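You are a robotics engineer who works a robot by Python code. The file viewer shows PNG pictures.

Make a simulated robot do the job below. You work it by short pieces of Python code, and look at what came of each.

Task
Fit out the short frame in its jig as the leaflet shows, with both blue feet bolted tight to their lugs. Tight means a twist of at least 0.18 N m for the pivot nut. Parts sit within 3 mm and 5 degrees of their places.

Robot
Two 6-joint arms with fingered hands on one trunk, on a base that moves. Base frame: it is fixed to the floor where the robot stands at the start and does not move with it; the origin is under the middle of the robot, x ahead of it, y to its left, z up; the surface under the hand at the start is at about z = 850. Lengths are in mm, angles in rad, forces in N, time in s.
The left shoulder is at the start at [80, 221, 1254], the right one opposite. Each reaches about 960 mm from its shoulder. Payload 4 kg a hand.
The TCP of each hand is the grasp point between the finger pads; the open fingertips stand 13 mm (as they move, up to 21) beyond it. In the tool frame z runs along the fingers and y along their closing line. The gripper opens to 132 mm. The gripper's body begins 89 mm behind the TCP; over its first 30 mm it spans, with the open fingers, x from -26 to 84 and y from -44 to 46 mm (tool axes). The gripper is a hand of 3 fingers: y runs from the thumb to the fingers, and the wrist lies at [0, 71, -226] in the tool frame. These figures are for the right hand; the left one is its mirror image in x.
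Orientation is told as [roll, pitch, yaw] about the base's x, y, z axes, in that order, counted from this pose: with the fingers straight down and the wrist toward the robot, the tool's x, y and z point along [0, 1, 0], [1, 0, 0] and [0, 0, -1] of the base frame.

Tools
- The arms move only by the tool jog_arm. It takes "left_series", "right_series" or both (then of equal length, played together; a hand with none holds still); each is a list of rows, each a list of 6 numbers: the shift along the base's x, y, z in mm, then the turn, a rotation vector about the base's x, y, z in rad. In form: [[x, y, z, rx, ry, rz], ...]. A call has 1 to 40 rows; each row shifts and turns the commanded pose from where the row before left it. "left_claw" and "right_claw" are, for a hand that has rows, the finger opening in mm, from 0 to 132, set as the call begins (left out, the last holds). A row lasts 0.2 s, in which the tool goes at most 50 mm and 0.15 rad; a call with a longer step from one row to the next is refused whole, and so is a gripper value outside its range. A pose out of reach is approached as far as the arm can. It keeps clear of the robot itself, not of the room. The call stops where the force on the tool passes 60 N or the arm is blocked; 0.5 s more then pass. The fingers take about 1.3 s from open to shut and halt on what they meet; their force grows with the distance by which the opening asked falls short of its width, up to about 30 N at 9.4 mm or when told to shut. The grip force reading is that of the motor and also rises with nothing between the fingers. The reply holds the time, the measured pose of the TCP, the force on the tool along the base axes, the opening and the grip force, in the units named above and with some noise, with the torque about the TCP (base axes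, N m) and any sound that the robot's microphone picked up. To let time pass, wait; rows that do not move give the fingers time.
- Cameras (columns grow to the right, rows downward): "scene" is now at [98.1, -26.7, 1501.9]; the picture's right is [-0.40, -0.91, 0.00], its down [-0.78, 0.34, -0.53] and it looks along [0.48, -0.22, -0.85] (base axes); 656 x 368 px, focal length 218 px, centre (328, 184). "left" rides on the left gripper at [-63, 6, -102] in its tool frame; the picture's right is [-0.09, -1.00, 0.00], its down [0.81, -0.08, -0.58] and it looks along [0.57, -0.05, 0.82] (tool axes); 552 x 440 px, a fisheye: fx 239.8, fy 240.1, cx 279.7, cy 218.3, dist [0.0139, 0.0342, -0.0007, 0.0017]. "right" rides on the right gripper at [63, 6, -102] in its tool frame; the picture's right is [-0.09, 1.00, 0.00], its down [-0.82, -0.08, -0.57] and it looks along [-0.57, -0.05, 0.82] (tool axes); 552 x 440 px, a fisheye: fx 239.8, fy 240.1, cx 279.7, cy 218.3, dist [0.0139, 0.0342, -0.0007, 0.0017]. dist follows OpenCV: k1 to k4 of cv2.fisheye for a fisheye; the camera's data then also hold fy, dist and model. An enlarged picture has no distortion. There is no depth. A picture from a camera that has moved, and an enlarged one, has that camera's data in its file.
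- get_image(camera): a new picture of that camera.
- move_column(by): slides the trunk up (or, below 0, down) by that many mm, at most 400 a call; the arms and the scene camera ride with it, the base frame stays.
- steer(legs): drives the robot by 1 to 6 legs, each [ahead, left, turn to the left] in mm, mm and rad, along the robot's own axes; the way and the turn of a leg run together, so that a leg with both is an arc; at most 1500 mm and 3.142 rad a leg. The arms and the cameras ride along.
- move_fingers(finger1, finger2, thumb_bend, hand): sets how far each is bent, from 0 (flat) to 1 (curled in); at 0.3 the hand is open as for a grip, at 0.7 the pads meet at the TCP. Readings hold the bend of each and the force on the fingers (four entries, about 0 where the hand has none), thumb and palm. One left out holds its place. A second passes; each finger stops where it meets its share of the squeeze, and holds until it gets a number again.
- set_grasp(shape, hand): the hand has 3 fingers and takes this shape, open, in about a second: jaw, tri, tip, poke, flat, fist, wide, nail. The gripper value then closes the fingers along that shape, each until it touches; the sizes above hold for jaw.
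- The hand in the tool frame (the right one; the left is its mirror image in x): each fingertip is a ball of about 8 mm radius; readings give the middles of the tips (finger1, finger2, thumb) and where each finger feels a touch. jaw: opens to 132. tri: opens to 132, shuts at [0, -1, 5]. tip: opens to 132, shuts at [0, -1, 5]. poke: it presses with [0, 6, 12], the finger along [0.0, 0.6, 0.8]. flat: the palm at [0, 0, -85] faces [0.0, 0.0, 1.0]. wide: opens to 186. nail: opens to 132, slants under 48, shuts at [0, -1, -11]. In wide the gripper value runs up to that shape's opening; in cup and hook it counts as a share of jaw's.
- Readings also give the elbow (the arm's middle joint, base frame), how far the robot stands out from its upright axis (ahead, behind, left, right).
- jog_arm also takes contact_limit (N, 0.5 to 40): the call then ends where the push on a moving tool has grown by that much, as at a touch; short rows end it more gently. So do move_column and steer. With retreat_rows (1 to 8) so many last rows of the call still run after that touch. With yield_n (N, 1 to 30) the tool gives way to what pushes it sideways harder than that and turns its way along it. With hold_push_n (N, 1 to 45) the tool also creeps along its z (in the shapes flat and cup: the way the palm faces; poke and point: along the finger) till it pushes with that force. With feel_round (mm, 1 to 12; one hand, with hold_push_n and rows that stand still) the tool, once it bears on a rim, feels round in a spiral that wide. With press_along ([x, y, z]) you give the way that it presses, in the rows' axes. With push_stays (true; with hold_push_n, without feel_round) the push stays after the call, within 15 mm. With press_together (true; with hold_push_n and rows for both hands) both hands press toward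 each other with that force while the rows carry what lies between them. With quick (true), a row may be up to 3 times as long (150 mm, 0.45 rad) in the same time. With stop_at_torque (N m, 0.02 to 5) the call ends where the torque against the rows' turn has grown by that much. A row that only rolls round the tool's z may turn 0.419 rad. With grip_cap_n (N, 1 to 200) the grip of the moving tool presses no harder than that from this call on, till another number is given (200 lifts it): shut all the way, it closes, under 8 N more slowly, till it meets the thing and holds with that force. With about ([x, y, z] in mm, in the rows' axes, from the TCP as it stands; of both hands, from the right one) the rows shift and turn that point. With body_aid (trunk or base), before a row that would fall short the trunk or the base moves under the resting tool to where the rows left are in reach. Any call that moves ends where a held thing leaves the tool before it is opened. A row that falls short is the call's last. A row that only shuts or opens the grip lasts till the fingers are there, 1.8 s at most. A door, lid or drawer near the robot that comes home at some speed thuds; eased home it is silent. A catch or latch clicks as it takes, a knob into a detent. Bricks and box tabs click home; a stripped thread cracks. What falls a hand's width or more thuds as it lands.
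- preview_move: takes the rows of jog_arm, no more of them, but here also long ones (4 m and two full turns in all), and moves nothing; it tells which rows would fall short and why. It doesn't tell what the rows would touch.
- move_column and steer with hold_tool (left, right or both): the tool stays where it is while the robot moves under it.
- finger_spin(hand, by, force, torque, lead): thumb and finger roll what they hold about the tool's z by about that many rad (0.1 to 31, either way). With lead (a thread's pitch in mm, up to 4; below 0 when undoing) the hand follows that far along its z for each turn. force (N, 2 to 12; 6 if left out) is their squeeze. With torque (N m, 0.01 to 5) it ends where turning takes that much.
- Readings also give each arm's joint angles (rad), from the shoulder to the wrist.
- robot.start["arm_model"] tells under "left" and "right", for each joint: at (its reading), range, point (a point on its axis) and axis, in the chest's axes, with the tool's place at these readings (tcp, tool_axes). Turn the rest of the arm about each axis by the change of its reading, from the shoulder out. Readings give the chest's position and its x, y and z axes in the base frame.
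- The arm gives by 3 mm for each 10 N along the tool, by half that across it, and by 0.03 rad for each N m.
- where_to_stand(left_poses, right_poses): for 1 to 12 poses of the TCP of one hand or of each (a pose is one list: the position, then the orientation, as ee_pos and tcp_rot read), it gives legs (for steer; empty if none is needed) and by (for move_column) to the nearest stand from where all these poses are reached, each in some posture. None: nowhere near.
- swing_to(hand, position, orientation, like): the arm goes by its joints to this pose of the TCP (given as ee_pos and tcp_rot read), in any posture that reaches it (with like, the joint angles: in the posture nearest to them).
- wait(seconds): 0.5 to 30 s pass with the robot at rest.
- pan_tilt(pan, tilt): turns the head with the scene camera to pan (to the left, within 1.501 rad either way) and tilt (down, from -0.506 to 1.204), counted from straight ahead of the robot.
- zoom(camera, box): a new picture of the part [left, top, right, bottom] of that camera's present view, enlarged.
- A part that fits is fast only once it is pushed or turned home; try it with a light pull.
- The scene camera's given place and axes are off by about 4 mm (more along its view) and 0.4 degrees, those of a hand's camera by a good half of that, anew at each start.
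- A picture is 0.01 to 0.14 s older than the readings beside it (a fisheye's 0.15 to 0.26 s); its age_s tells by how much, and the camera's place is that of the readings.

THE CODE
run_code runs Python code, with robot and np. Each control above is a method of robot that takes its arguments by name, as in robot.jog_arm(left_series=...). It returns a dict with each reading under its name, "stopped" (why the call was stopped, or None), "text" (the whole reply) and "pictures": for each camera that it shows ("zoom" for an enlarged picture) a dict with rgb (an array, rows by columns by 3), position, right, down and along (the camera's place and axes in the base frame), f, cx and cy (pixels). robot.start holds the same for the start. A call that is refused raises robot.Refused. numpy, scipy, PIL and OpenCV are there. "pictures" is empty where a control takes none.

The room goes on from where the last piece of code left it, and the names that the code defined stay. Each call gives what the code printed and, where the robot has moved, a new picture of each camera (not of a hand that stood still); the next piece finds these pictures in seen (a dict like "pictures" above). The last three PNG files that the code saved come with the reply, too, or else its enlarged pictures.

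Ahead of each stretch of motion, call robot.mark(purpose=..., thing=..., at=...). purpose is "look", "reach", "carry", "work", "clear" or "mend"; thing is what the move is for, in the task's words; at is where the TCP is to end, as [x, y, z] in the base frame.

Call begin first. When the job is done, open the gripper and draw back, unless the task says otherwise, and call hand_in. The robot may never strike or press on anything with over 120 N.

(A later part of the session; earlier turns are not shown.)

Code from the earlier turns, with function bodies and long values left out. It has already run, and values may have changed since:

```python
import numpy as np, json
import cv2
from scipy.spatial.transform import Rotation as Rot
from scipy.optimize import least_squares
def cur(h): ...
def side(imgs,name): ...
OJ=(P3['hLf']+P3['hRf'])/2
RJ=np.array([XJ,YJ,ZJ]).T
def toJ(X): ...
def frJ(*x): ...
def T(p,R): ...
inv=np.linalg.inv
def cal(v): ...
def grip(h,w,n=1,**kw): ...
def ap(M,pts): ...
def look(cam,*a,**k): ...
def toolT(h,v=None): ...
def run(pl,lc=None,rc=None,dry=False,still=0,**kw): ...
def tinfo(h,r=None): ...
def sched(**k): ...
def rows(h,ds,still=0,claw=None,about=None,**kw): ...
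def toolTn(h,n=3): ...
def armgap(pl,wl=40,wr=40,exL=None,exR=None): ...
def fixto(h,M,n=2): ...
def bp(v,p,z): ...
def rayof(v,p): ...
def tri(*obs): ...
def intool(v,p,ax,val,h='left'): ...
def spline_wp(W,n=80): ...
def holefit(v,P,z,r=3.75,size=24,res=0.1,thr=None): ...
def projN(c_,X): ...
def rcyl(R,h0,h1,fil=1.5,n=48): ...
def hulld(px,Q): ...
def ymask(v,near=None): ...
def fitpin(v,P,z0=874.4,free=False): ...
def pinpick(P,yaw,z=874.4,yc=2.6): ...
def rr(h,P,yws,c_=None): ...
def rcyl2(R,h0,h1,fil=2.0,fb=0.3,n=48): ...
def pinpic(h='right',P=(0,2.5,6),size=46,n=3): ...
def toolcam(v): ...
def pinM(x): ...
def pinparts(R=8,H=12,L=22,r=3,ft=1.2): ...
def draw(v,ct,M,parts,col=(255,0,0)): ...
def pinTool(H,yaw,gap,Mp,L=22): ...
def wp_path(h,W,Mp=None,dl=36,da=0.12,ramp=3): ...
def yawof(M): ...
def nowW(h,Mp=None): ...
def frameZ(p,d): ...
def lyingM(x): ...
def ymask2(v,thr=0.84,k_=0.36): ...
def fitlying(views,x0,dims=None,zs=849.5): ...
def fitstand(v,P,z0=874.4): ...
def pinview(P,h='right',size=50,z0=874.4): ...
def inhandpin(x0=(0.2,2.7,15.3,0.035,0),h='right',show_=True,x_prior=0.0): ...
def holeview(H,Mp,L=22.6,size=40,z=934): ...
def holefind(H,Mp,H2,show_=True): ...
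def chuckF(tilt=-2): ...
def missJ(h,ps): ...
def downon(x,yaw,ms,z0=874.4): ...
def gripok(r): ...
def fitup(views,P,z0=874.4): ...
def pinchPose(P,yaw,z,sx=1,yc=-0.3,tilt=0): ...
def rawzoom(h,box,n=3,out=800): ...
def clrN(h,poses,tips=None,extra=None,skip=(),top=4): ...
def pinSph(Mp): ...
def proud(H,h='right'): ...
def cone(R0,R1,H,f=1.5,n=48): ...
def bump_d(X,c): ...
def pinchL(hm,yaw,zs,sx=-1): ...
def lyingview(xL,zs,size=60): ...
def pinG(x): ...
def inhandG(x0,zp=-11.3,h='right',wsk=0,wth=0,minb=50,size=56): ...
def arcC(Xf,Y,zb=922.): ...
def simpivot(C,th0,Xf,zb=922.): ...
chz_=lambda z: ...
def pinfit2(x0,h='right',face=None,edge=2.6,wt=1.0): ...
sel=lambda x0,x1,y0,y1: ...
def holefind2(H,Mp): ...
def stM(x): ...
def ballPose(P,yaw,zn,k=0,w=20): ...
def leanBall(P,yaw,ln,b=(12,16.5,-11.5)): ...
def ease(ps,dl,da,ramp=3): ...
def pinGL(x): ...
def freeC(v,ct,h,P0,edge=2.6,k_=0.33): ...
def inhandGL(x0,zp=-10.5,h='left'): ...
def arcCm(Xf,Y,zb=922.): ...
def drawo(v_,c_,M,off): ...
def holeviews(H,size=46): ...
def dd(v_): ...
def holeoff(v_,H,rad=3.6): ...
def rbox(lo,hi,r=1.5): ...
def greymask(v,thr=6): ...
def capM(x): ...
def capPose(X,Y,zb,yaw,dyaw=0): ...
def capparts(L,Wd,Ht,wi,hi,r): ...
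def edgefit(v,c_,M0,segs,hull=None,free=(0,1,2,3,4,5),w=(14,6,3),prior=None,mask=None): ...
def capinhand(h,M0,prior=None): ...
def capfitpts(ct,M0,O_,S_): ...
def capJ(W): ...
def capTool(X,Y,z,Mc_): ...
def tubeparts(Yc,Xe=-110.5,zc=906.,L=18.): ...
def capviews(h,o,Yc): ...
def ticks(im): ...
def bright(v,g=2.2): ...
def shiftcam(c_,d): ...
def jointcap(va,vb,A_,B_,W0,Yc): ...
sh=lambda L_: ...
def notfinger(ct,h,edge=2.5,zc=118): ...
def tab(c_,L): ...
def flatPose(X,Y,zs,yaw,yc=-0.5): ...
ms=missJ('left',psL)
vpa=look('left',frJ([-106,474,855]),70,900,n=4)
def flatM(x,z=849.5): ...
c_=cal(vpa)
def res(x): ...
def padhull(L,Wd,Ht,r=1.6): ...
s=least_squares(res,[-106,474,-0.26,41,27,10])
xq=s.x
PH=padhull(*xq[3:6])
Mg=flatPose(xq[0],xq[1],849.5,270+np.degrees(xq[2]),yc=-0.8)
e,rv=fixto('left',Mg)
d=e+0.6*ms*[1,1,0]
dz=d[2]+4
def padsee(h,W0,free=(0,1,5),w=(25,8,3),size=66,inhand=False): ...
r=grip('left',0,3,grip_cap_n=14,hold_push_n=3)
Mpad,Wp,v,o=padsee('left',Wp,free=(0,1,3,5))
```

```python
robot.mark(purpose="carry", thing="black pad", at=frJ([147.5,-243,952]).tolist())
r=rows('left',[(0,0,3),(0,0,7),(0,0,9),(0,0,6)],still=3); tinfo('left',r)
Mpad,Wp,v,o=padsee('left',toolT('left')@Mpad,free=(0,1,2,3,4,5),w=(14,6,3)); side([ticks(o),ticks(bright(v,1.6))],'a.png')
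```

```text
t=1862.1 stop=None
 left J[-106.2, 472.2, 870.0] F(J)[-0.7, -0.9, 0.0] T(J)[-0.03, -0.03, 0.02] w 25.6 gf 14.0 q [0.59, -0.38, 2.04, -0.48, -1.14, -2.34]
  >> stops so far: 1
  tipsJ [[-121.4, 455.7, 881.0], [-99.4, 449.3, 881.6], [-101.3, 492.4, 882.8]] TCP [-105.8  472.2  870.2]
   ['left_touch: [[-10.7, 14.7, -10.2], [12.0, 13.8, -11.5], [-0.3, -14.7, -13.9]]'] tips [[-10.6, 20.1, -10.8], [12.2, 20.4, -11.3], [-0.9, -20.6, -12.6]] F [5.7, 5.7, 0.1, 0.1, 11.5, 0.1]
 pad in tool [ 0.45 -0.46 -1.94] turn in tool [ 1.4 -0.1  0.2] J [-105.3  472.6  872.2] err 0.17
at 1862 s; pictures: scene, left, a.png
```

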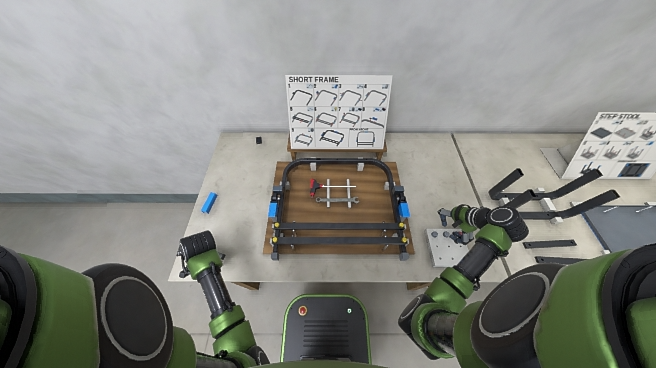

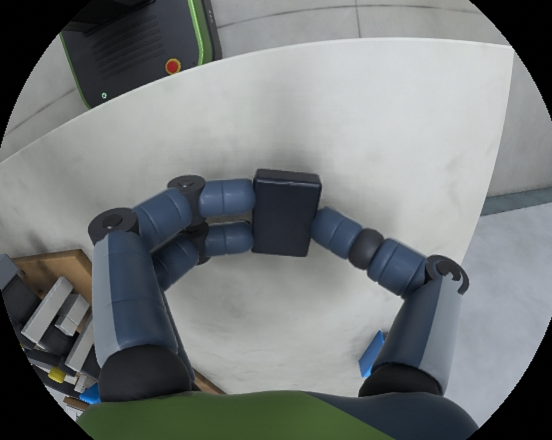

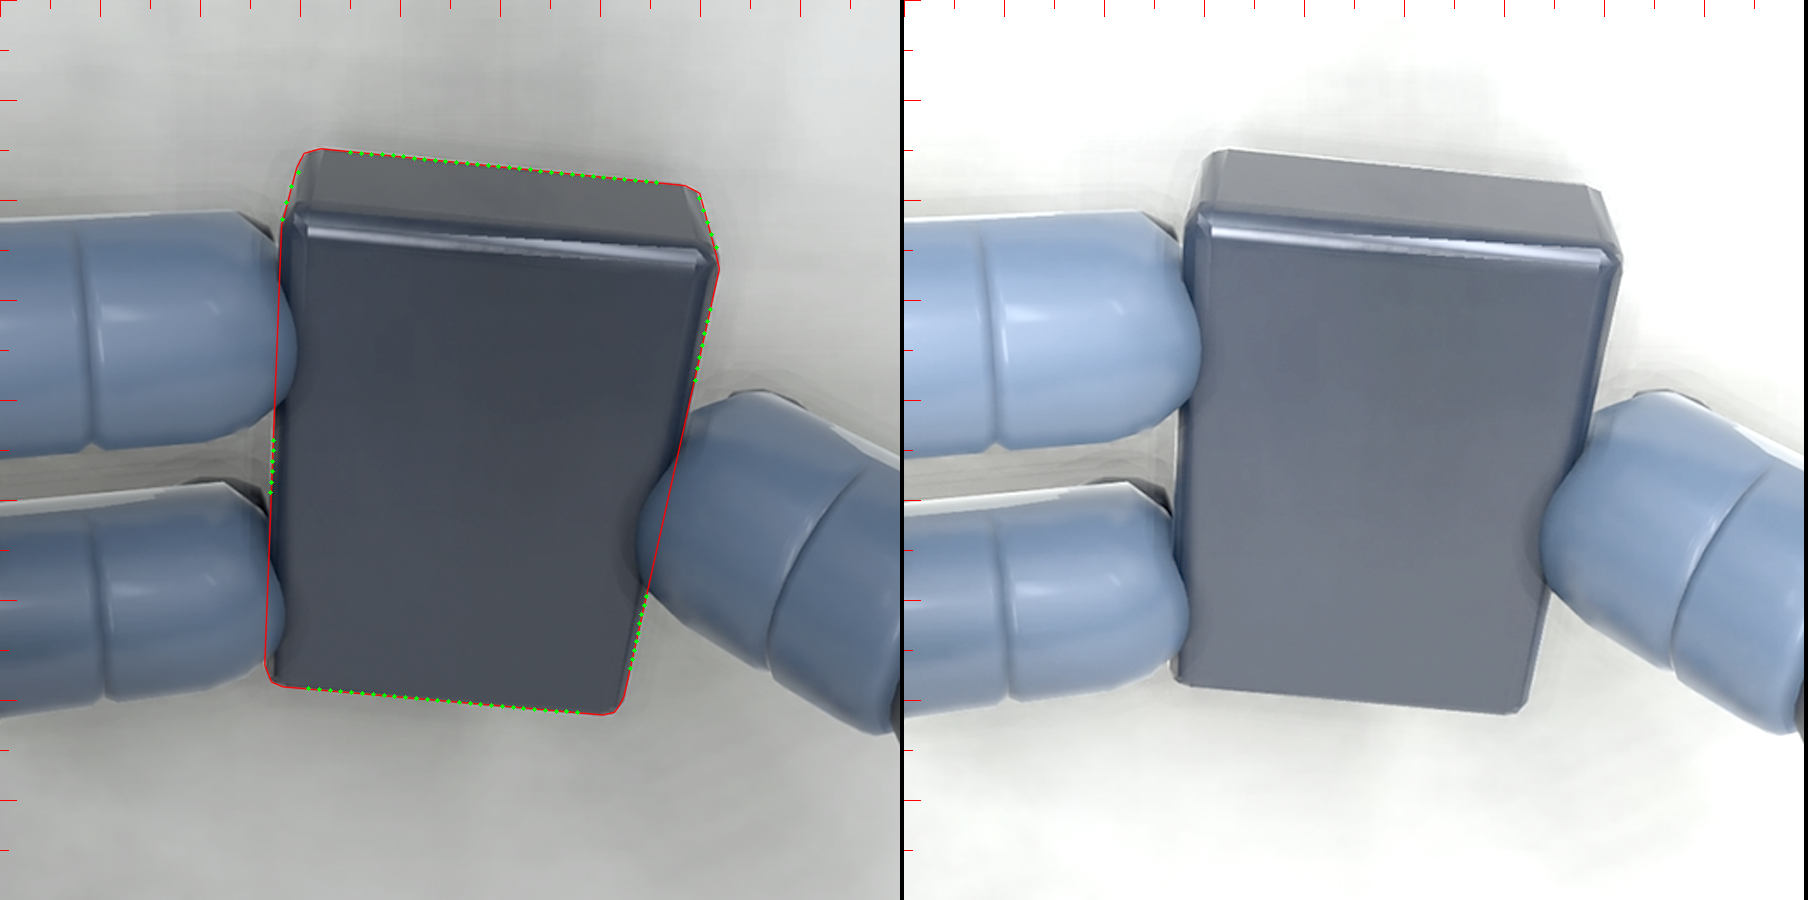

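```python
FL=T([0,0,0],np.diag([1.,-1,-1])); MpD=Mpad@FL; W0=nowW('left',MpD); print(W0)
psL=wp_path('left',[W0,[-98,462,915,254],[-45,340,990,244],[45,100,1015,218],[125,-150,1008,190],[146,-234,985,181],[147.5,-243.2,965,180]],MpD,dl=34,da=0.11,ramp=3)
padS=np.c_[ap(Mpad,[[x,y,4] for x in(-17,0,17) for y in(-10.5,10.5)]),[4.5]*6]
print(len(psL)); cl=clrN('left',psL[1:],extra=padS); g=min(armgap(sched(left=(psL,0),right=([cur('right')],0)))); print(g); assert cl>4 and g>15
r=run({'left':psL},still=3); tinfo('left',r); ms=missJ('left',psL)
Mpad,Wp,v,o=padsee('left',toolT('left')@Mpad,free=(0,1,2,3,4,5),w=(8,4,2),size=70)
va=look('left',frJ([147.5,-243,961]),70,900,n=5); vb=look('right',frJ([147.5,-243,961]),70,900,n=6); vs_=look('scene',frJ([147.5,-243,961]),70,900,n=5)
blk=rbox([136,-261.3,930],[159,-225,957.8],0.8)@RJ.T+OJ
def both(v_,W_,blk,g=1.6):
    im=bright(v_,g).copy()
    for P_,col in((ap(W_,PH),(255,0,0)),(blk,(0,200,0))): cv2.polylines(im,[np.round((cv2.convexHull(projN(cal(v_),P_).astype(np.float32))[:,0]-0.5)*8).astype(np.int32)],True,col,1,cv2.LINE_AA,3)
    return ticks(im)
side([both(va,Wp,blk),both(vb,Wp,blk)],'a.png'); side([both(vs_,Wp,blk),o],'b.png')
```

```text
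[-105.27  472.56  872.16  254.45]
29
 clear left [('blockR', (6.5, 27, 64)), ('earR', (16.6, 27, 55)), ('lugR', (16.7, 27, 55)), ('table', (27.4, 0, 53))]
125
 left: 28 rows, ik err 0.0000, margins [0.97 0.09 0.25 2.2  0.19 0.64], end q [-0.9   0.92  0.    0.53 -0.59 -1.07 -2.05], elbow zmin 1090
t=1869.1 stop=None
 left J[147.6, -244.2, 963.8] F(J)[-0.8, -0.3, -0.6] T(J)[-0.0, 0.02, -0.01] w 23.8 gf 13.9 q [-0.9, 0.89, 0.59, -0.58, -1.09, -2.07]
  >> stops so far: 1
  left J [ 147.6 -244.2  963.8]  miss(J) [ 1.  -1.4  1. ] rot miss [-3. -1. -4.]
  tipsJ [[128.8, -232.0, 976.7], [129.5, -256.5, 975.6], [169.1, -244.3, 975.5]] TCP [ 147.9 -244.   963.9]
   ['left_touch: [[-11.7, 12.8, -10.0], [11.9, 13.4, -11.5], [-0.5, -16.0, -11.6]]'] tips [[-11.9, 19.3, -12.4], [12.6, 18.6, -11.3], [0.4, -21.0, -12.1]] F [5.8, 5.7, 0.0, 0.1, 11.4, 0.1]
 pad in tool [-0.38 -0.44 -2.57] turn in tool [-0.4 -1.6 -0.1] J [ 148.3 -243.6  966.4] err 0.11
at 1869 s; pictures: scene, left, a.png, b.png
```

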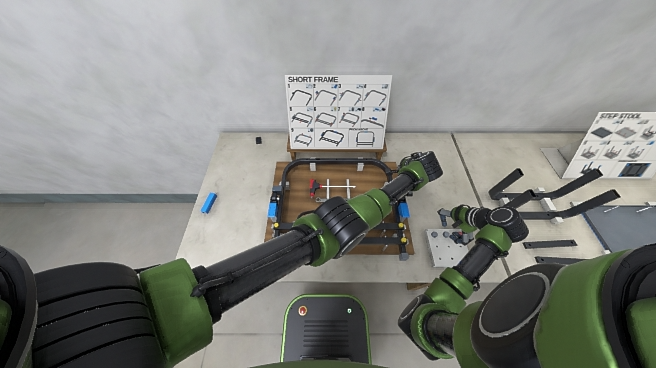

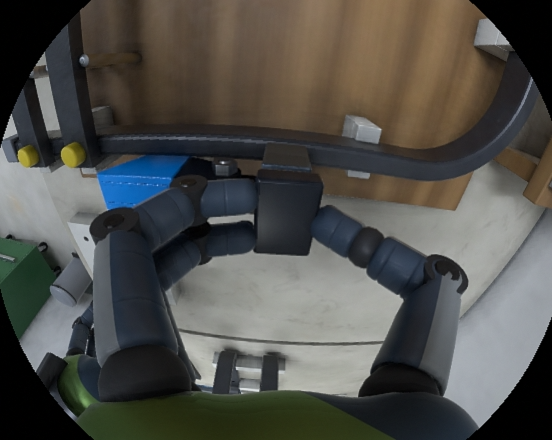

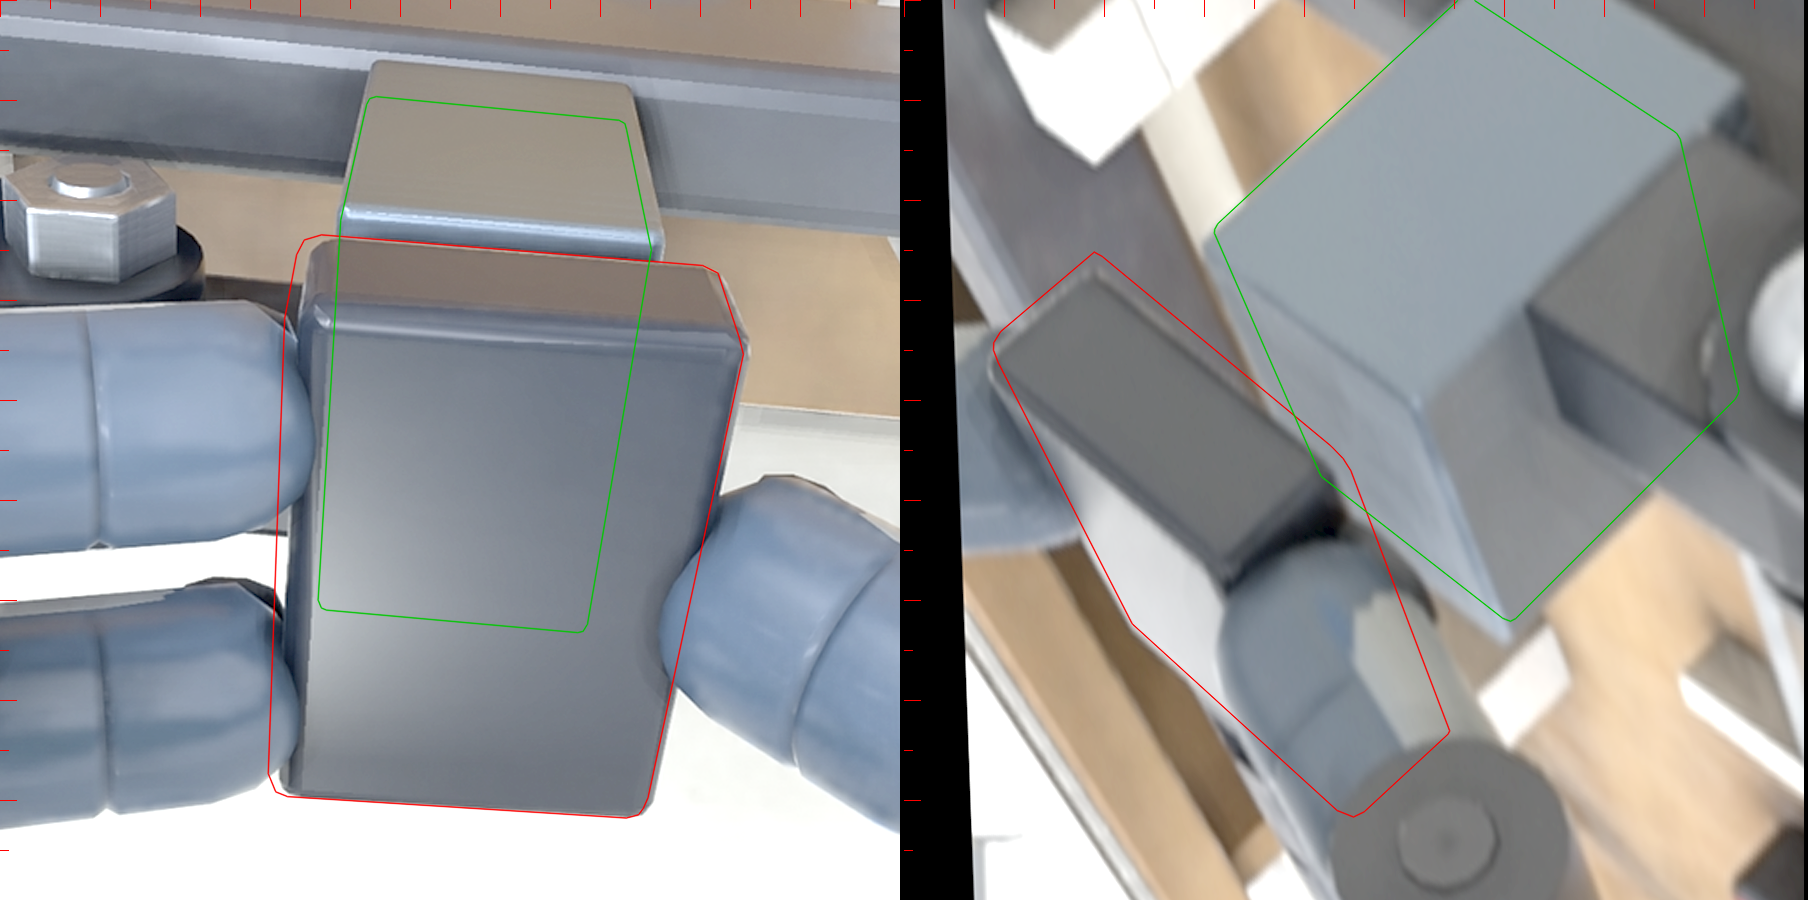

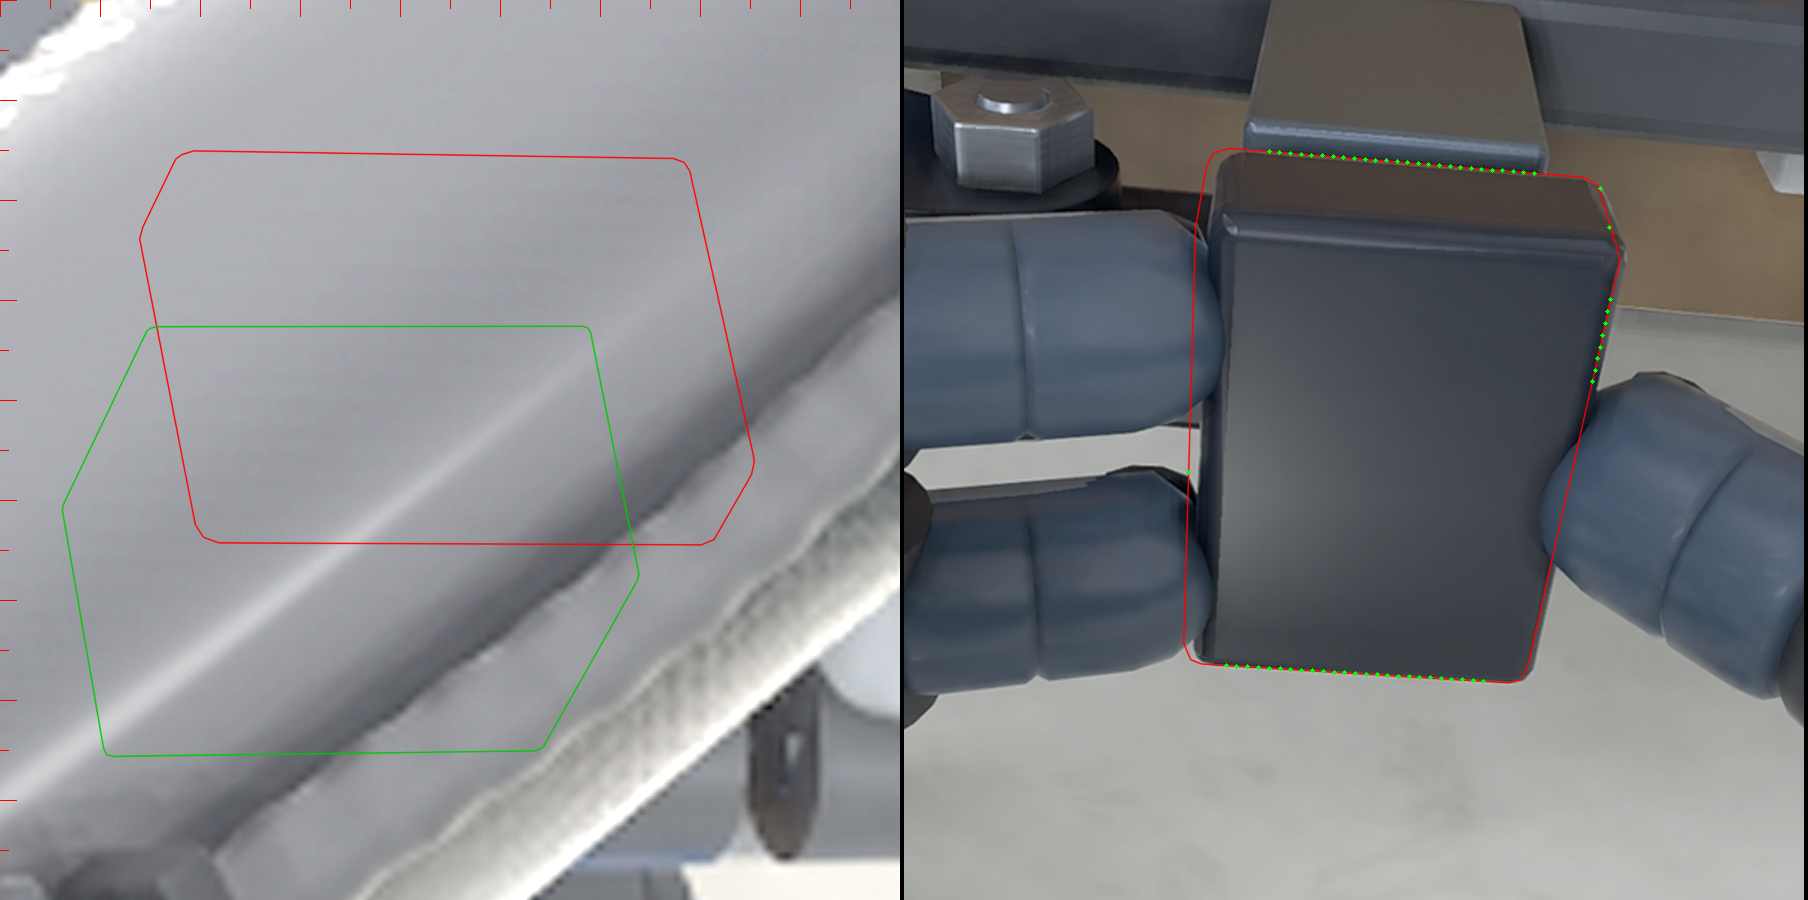

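```python
vb=look('right',frJ([147.5,-245,956]),84,900,n=8)
side([ticks(bright(va,1.5)),ticks(bright(vb,1.3))],'a.png')
```

```text
at 1869 s; pictures: a.png
```

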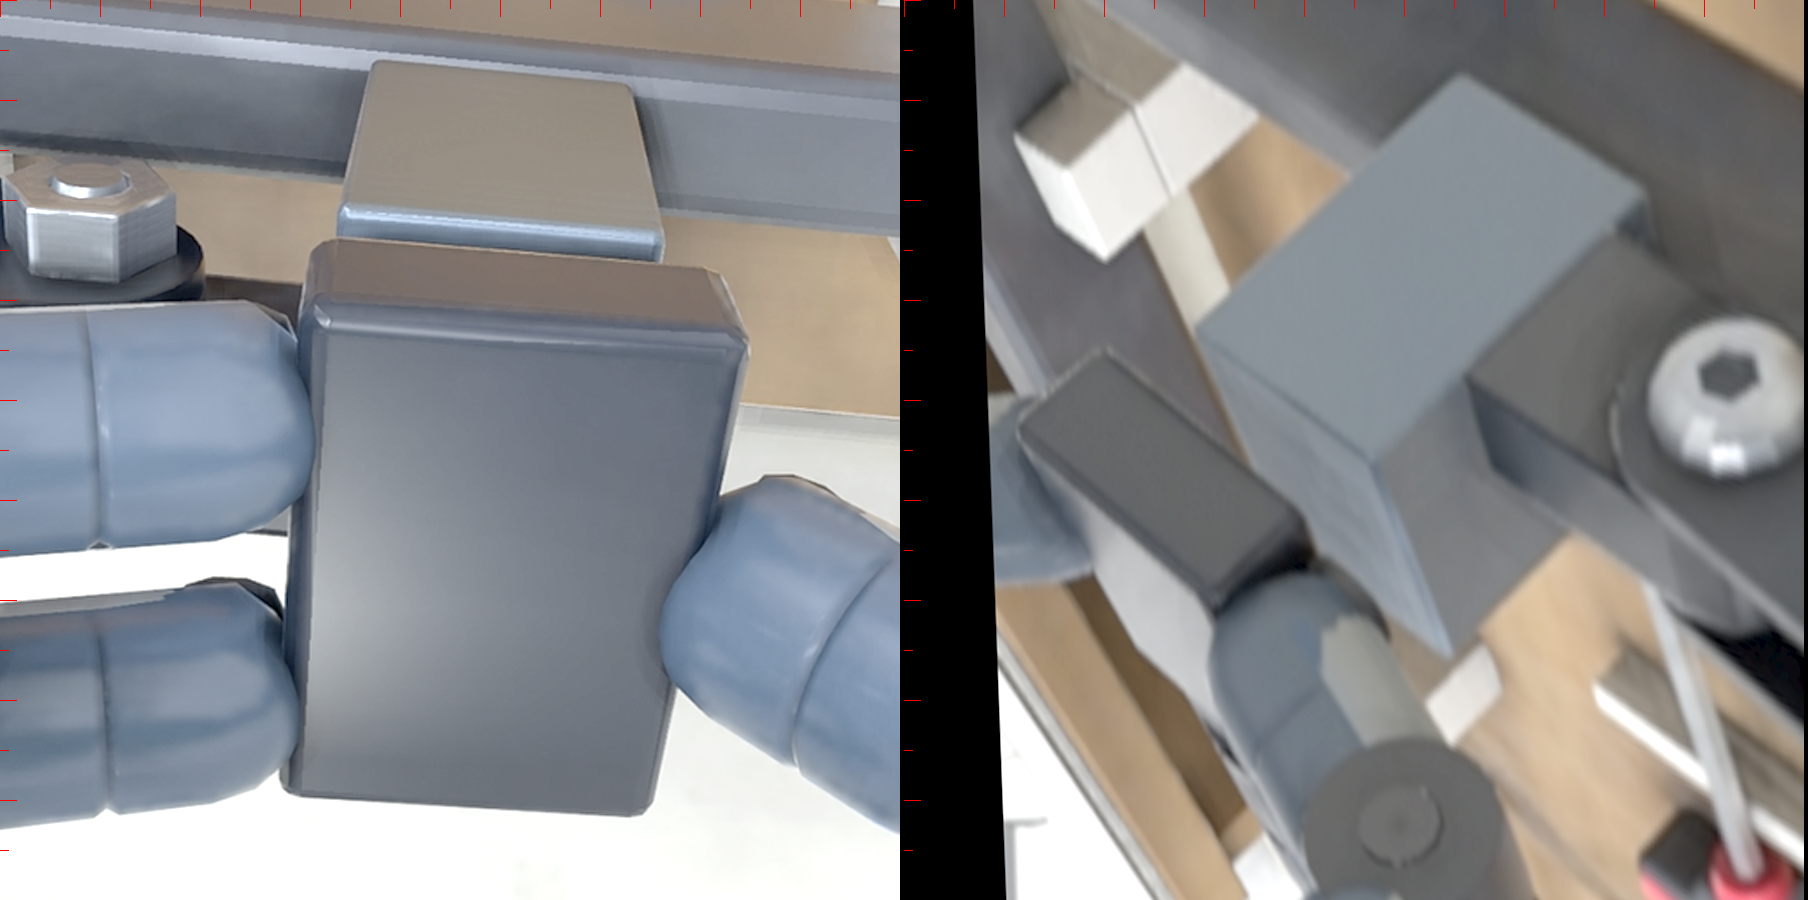

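```python
def lined(c_,A,B,Q):
    a,b_2=projN(c_,[A,B]); n_=np.array([a[1]-b_2[1],b_2[0]-a[0]]); return (np.array(Q,float)-a)@(n_/np.linalg.norm(n_))
def jointpad(views,W0,sy,BD=None,gains=None):
    """views: (v,dict); block centre is taken as fixed, cameras may shift"""
    cs=[cal(v_) for v_,_ in views]; n=len(views); L,Wd,Ht=xq[3:6]
    def parts(x):
        bd=x[6+3*n:] if BD is None else BD; lo=np.array([147.5-bd[0]/2,sy*243.15-bd[1]/2,957.8-bd[2]]); hi=np.array([147.5+bd[0]/2,sy*243.15+bd[1]/2,957.8])
        return T(W0[:3,3]+RJ@x[:3],Rot.from_rotvec(RJ@x[3:6]).as_matrix()@W0[:3,:3]),rbox(lo,hi,0.9)@RJ.T+OJ,lo,hi
    def res(x):
        M,bk,lo,hi=parts(x); o=[]
        for k,((v_,D),c_) in enumerate(zip(views,cs)):
            d=x[6+3*k:9+3*k]; c2=shiftcam(c_,d); w=D.get('w',1)
            o+=[w*hulld(projN(c2,ap(M,PH)),np.array(D['sil'],float)),w*hulld(projN(c2,bk),np.array(D['blk'],float)),d/1.5]
            for A,B,Q in D.get('pl',[]): o.append(0.6*w*lined(c2,*ap(M,[A,B]),Q))
            for fa,fb,Q in D.get('bl',[]): o.append(0.6*w*lined(c2,frJ(fa(lo,hi)),frJ(fb(lo,hi)),Q))
        if BD is None: o.append((x[6+3*n:]-[23.2,36.2,36])/0.5)
        return np.concatenate(o)
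    s=least_squares(res,[0]*(6+3*n)+([23.2,36.2,36] if BD is None else []),loss='soft_l1',f_scale=1.5,x_scale=[1,1,1,.03,.03,.03]+[1]*(3*n+(3 if BD is None else 0))); M,bk,lo,hi=parts(s.x)
    Rr=RJ.T@M[:3,:3]; rv=Rot.from_matrix(Rr@Rot.from_rotvec([0,0,np.pi/2*np.sign(Rr[1,0])]).as_matrix().T).as_rotvec()
    print('  pad - block top',(toJ(M[:3,3])-[147.5,sy*243.15,957.8]).round(2),'turn',np.degrees(rv).round(1),'rest',s.x[6:].round(1),'rms',np.sqrt(np.mean(s.fun**2)).round(2)); ims=[]
    for k,((v_,D),c_) in enumerate(zip(views,cs)):
        c2=shiftcam(c_,s.x[6+3*k:9+3*k]); im=bright(v_,1.4).copy()
        for P_,col in((ap(M,PH),(255,0,0)),(bk,(0,200,0))): cv2.polylines(im,[np.round((cv2.convexHull(projN(c2,P_).astype(np.float32))[:,0]-0.5)*8).astype(np.int32)],True,col,1,cv2.LINE_AA,3)
        ims.append(im)
    side(ims,'a.png'); return M,rv,s.x
L,Wd,Ht=xq[3:6]
A_=dict(sil=[(335,240),(520,254),(705,268),(722,278),(735,308),(749,350),(738,420),(722,490),(670,700),(654,800),(635,816),(470,805),(300,795),(280,775),(284,640),(291,510),(303,295),(311,253)],blk=[(382,60),(500,71),(622,84),(635,100),(650,170),(663,235),(662,256),(369,72),(354,140),(338,208),(337,235)],
 pl=[([-L/2,-10,Ht-1.6],[-L/2,10,Ht-1.6],[(325,293),(725,326)])],bl=[(lambda lo,hi:[lo[0],hi[1],hi[2]-0.9],lambda lo,hi:[hi[0],hi[1],hi[2]-0.9],[(350,205),(650,229)])])
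B_=dict(w=0.6,sil=sh([(1120,358),(1200,428),(1290,506),(1092,355),(1060,385),(1022,422),(1055,500),(1095,575),(1132,640),(1160,672),(1195,705)]),blk=sh([(1450,82),(1340,188),(1205,318),(1205,355),(1238,440),(1395,627),(1438,652),(1465,642),(1520,585),(1560,545),(1480,80),(1550,127),(1635,183)]),
 pl=[([L/2,-10,Ht-0.8],[L/2,10,Ht-0.8],sh([(1040,452),(1205,585)]))],bl=[(lambda lo,hi:[lo[0],lo[1],hi[2]-.3],lambda lo,hi:[hi[0],lo[1],hi[2]-.3],sh([(1215,347),(1360,455)]))])
Wf,rv,xj=jointpad([(va,A_),(vb,B_)],Wp,-1)
```

```text
pad - block top [ 1.08 -0.92  8.15] turn [ 1.   2.4 -0. ] rest [-0.4  0.2  0.7 -2.4 -5.1 -0.4 24.5 37.2 37.2] rms 1.57
at 1869 s; pictures: a.png
```

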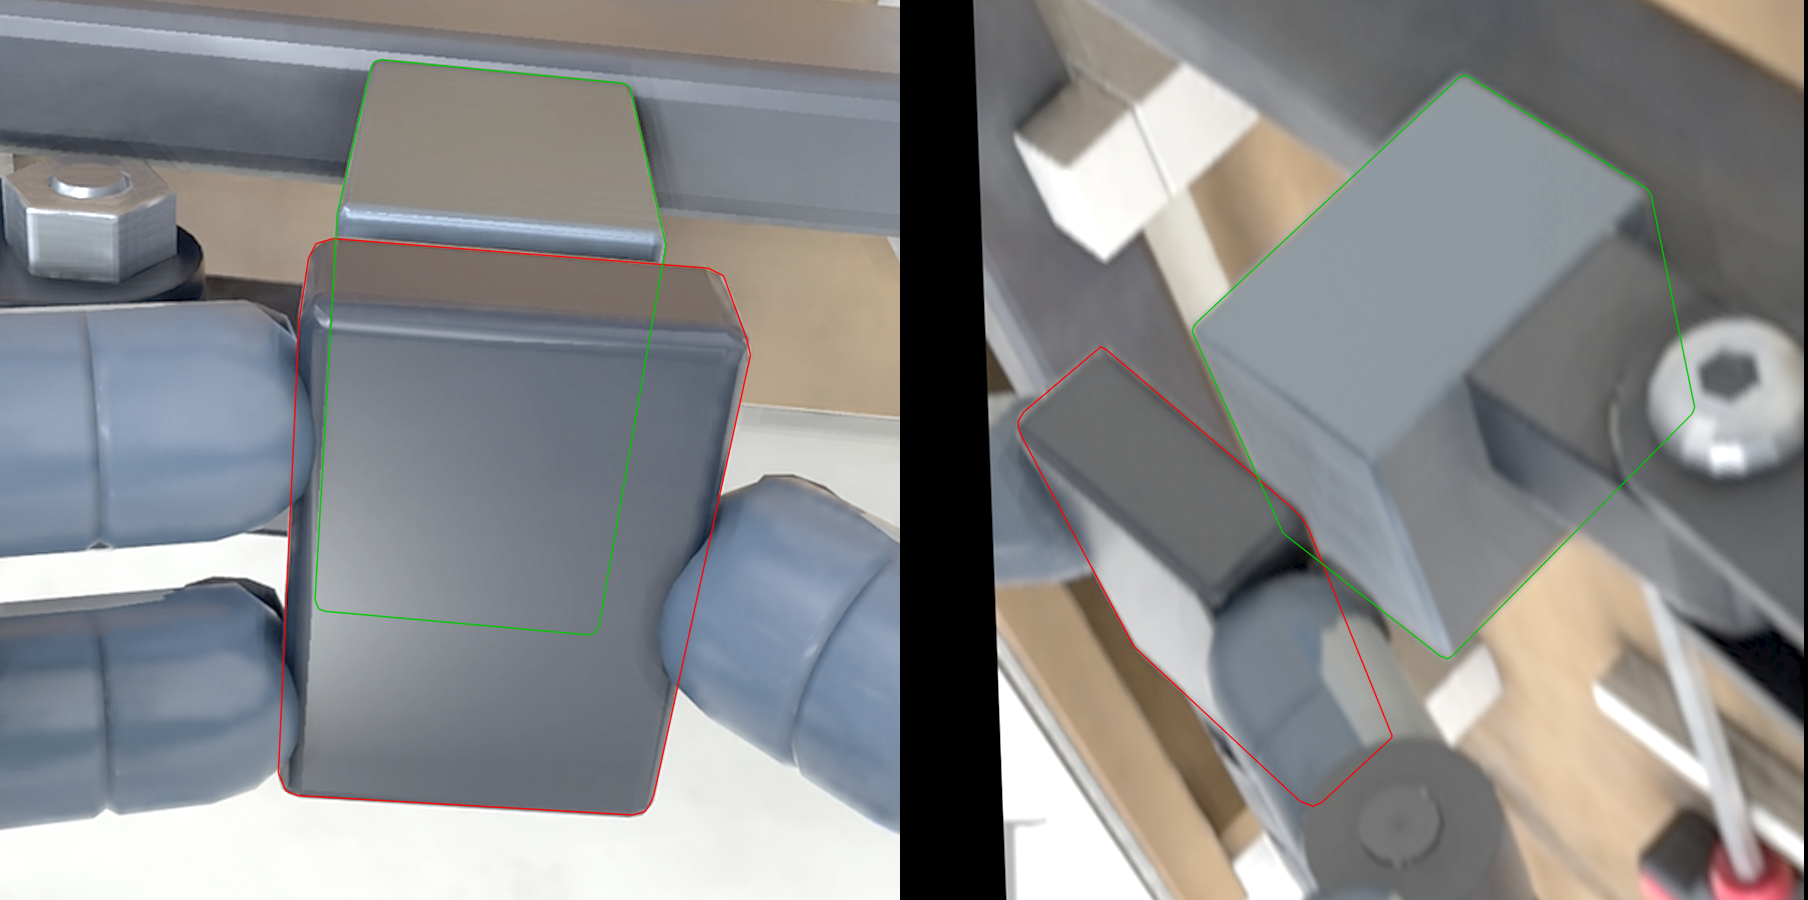

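```python
Mpad=inv(toolTn('left'))@Wf; d=np.array([-1.08,0.92,-6.0])
r=rows('left',[(*(d*k),*(-rv*k)) for k in(0.35,0.4,0.25)],still=3,about=Wf[:3,3]); tinfo('left',r); Wp=toolTn('left')@Mpad; print(toJ(Wp[:3,3]))
va=look('left',frJ([147.5,-243,959]),70,900,n=5); vb=look('right',frJ([147.5,-245,956]),84,900,n=8)
side([ticks(bright(va,1.5)),ticks(bright(vb,1.3))],'a.png')
```

```text
t=1870.4 stop=None
 left J[147.4, -242.9, 956.8] F(J)[0.3, 0.1, -0.8] T(J)[-0.02, 0.04, -0.02] w 24.3 gf 13.9 q [-0.91, 0.84, 0.66, -0.61, -1.09, -2.05]
  >> stops so far: 1
  tipsJ [[128.2, -230.3, 969.1], [128.1, -254.6, 968.4], [168.5, -242.6, 969.5]] TCP [ 147.6 -242.4  957.1]
   ['left_touch: [[-11.5, 12.8, -11.8], [12.1, 12.5, -10.6], [-0.2, -15.2, -12.8]]'] tips [[-11.9, 19.3, -12.4], [12.4, 19.4, -11.3], [0.4, -21.0, -12.1]] F [6.2, 6.1, 0.0, 0.0, 12.2, 0.1]
[ 148.29 -242.48  959.27]
at 1870 s; pictures: scene, left, a.png
```

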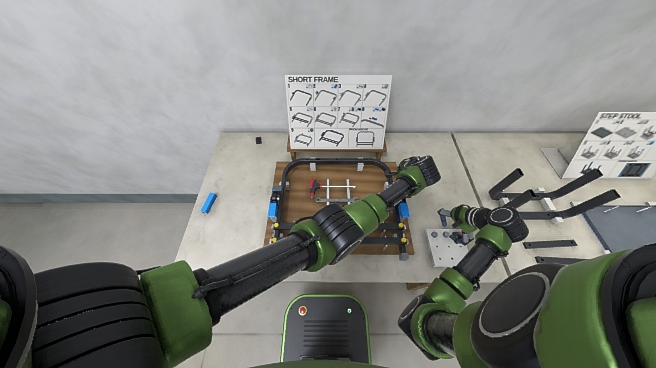

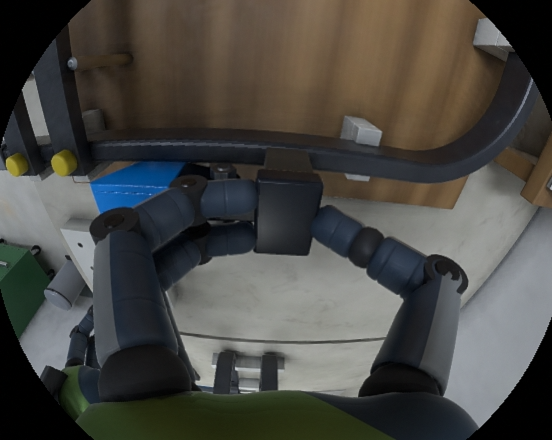

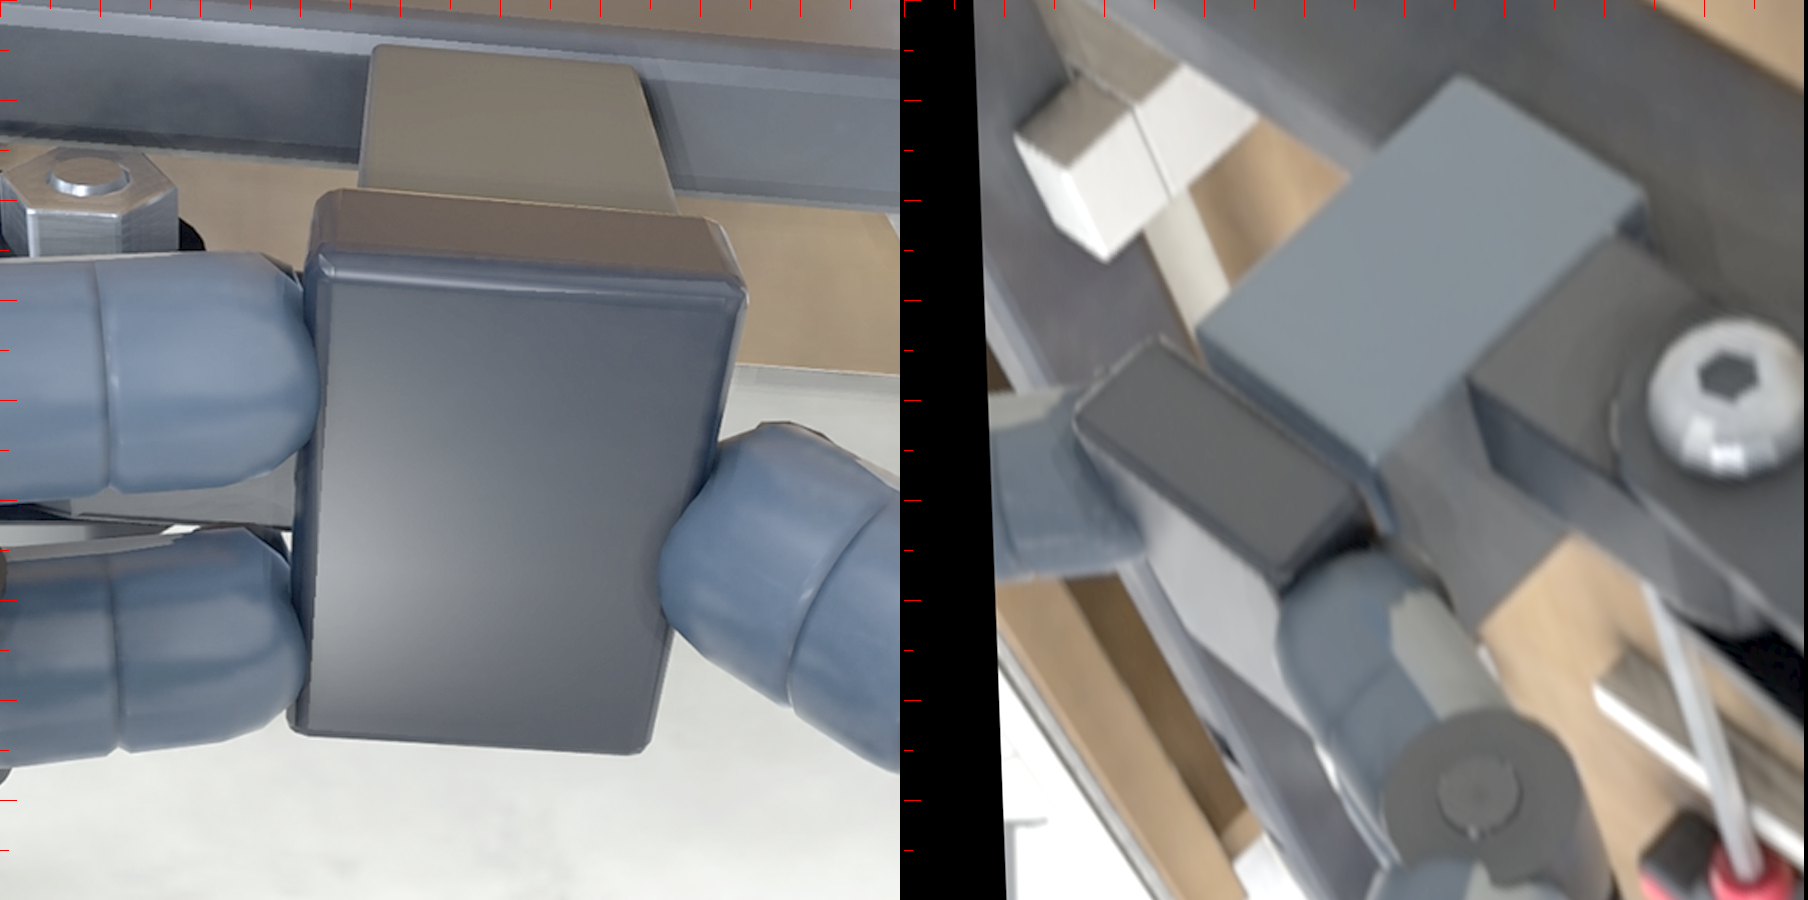

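```python
A_=dict(sil=[(340,189),(520,203),(708,217),(722,227),(735,258),(748,298),(736,370),(720,440),(670,640),(652,738),(635,754),(470,744),(305,735),(287,715),(290,600),(296,480),(306,260),(317,200)],blk=[(383,44),(505,55),(628,65),(640,76),(659,145),(677,208),(372,58),(366,120),(360,185)],
 pl=[([-L/2,-10,Ht-1.6],[-L/2,10,Ht-1.6],[(332,241),(725,275)])])
B_=dict(w=0.6,sil=sh([(1175,347),(1260,413),(1345,476),(1148,344),(1112,376),(1078,408),(1110,490),(1150,565),(1186,628),(1230,668),(1275,702)]),blk=sh([(1450,82),(1340,188),(1205,318),(1203,352),(1490,615),(1520,585),(1560,545),(1480,80),(1550,127),(1635,183)]),
 pl=[([L/2,-10,Ht-0.8],[L/2,10,Ht-0.8],sh([(1095,442),(1265,574)]))],bl=[(lambda lo,hi:[lo[0],lo[1],hi[2]-.3],lambda lo,hi:[hi[0],lo[1],hi[2]-.3],sh([(1215,347),(1360,455)]))])
BD=xj[12:15].copy(); Wf,rv,xj2=jointpad([(va,A_),(vb,B_)],Wp,-1,BD=BD)
```

```text
pad - block top [-0.62  0.91  2.99] turn [-0.1  0.2  0. ] rest [-1.9  0.4  2.1 -2.6 -5.3 -0.2] rms 1.54
at 1870 s; pictures: a.png
```

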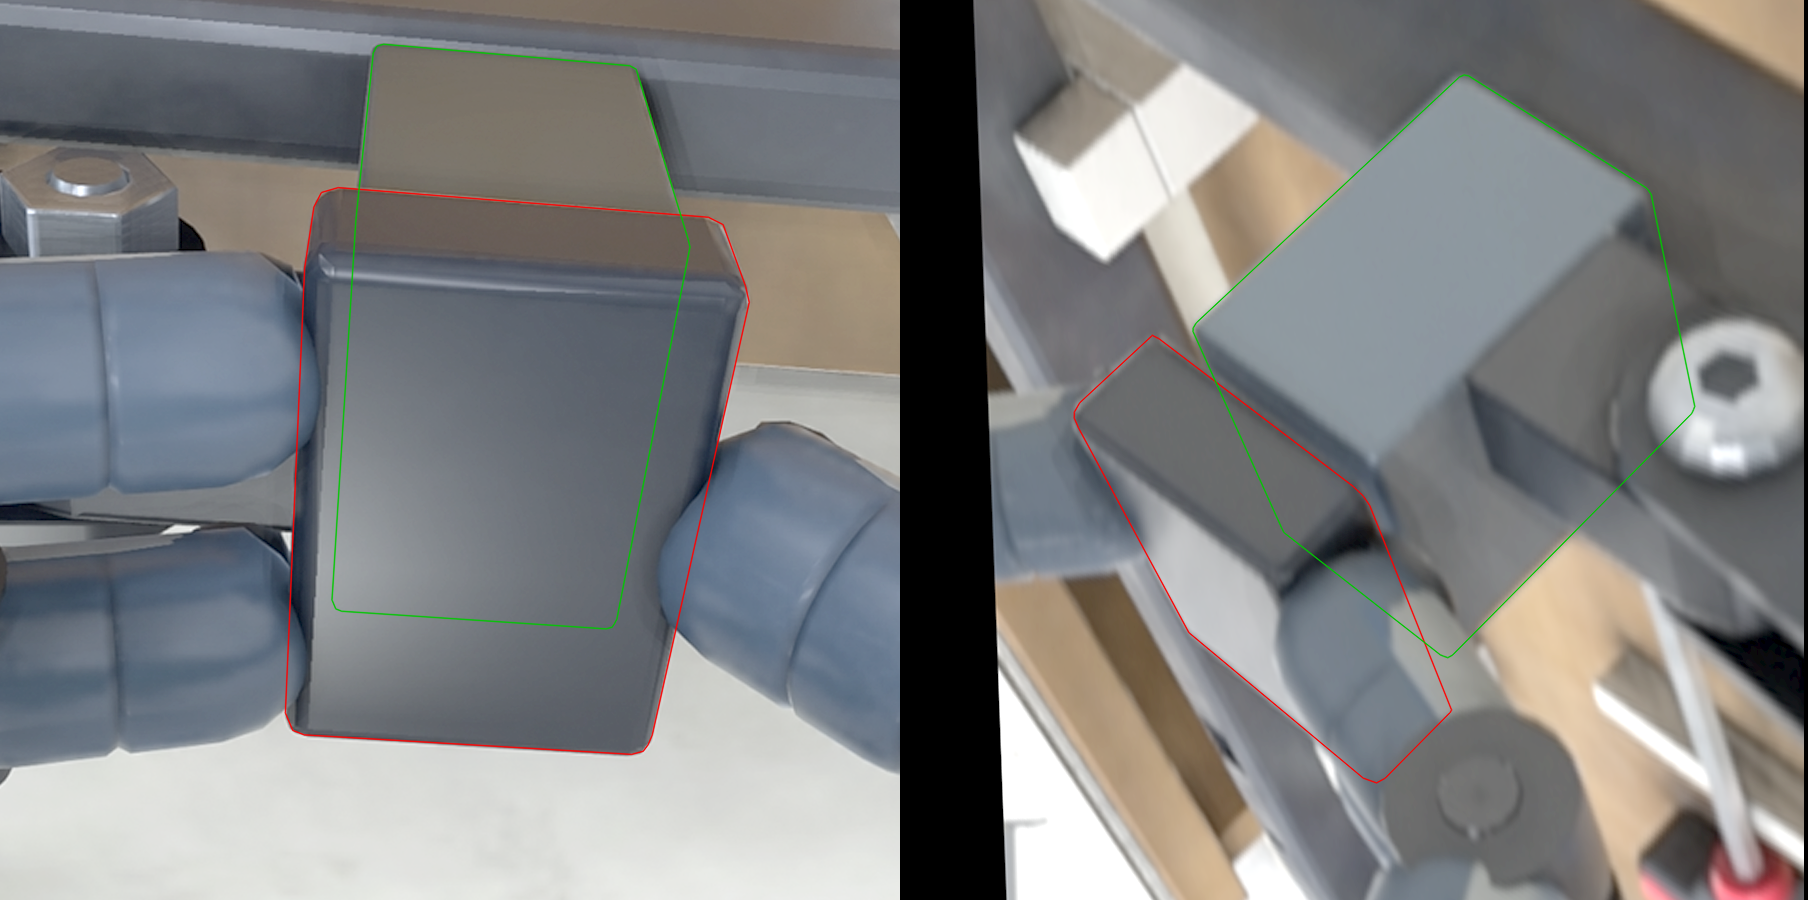

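```python
robot.mark(purpose="work", thing="black pad", at=frJ([147.5,-243,949]).tolist())
z0=toJ(cur('left')[0])[2]
r=rows('left',[(0.6,-0.8,-0.8),(0,0,-1.0),(0,0,-1.0),(0,0,-1.0),(0,0,-1.2),(0,0,-1.4),(0,0,-1.4),(0,0,-1.4),(0,0,-1.4),(0,0,-1.4)],contact_limit=3.5); tinfo('left',r); print('went',z0-toJ(cur('left')[0])[2])
va=look('left',frJ([147.5,-243,957]),70,900,n=4); vb=look('right',frJ([147.5,-245,956]),84,900,n=6)
side([ticks(bright(va,1.5)),ticks(bright(vb,1.3))],'a.png')
```

```text
t=1873.3 stop=stopped in row 10 (left hand): the force on the tool changed by as much as was asked; the commanded pose now lies on the row's line, as far along as the tool got
 left J[146.5, -242.6, 947.5] F(J)[2.0, -1.7, -1.4] T(J)[0.03, 0.07, 0.03] w 24.2 gf 14.2 q [-0.91, 0.86, 0.59, -0.63, -1.05, -2.02]
  >> heard: snap | stops so far: 1 | stopped in row 10 (left hand): the force on the tool changed by as much as was asked; the commanded pose now lies on the row's line, as far along as the tool got
  tipsJ [[127.3, -230.6, 959.3], [127.3, -254.9, 958.5], [167.6, -242.8, 959.7]] TCP [ 146.8 -242.6  947.3]
   ['left_touch: [[-12.0, 13.3, -12.0], [12.1, 13.1, -10.7], [0.4, -15.3, -11.9]]'] tips [[-11.9, 19.3, -12.4], [12.4, 19.4, -11.3], [0.4, -21.0, -12.1]] F [5.9, 5.8, 0.0, 0.0, 13.8, 0.0]
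went 9.299999999999955
at 1873 s; pictures: scene, left, a.png
```

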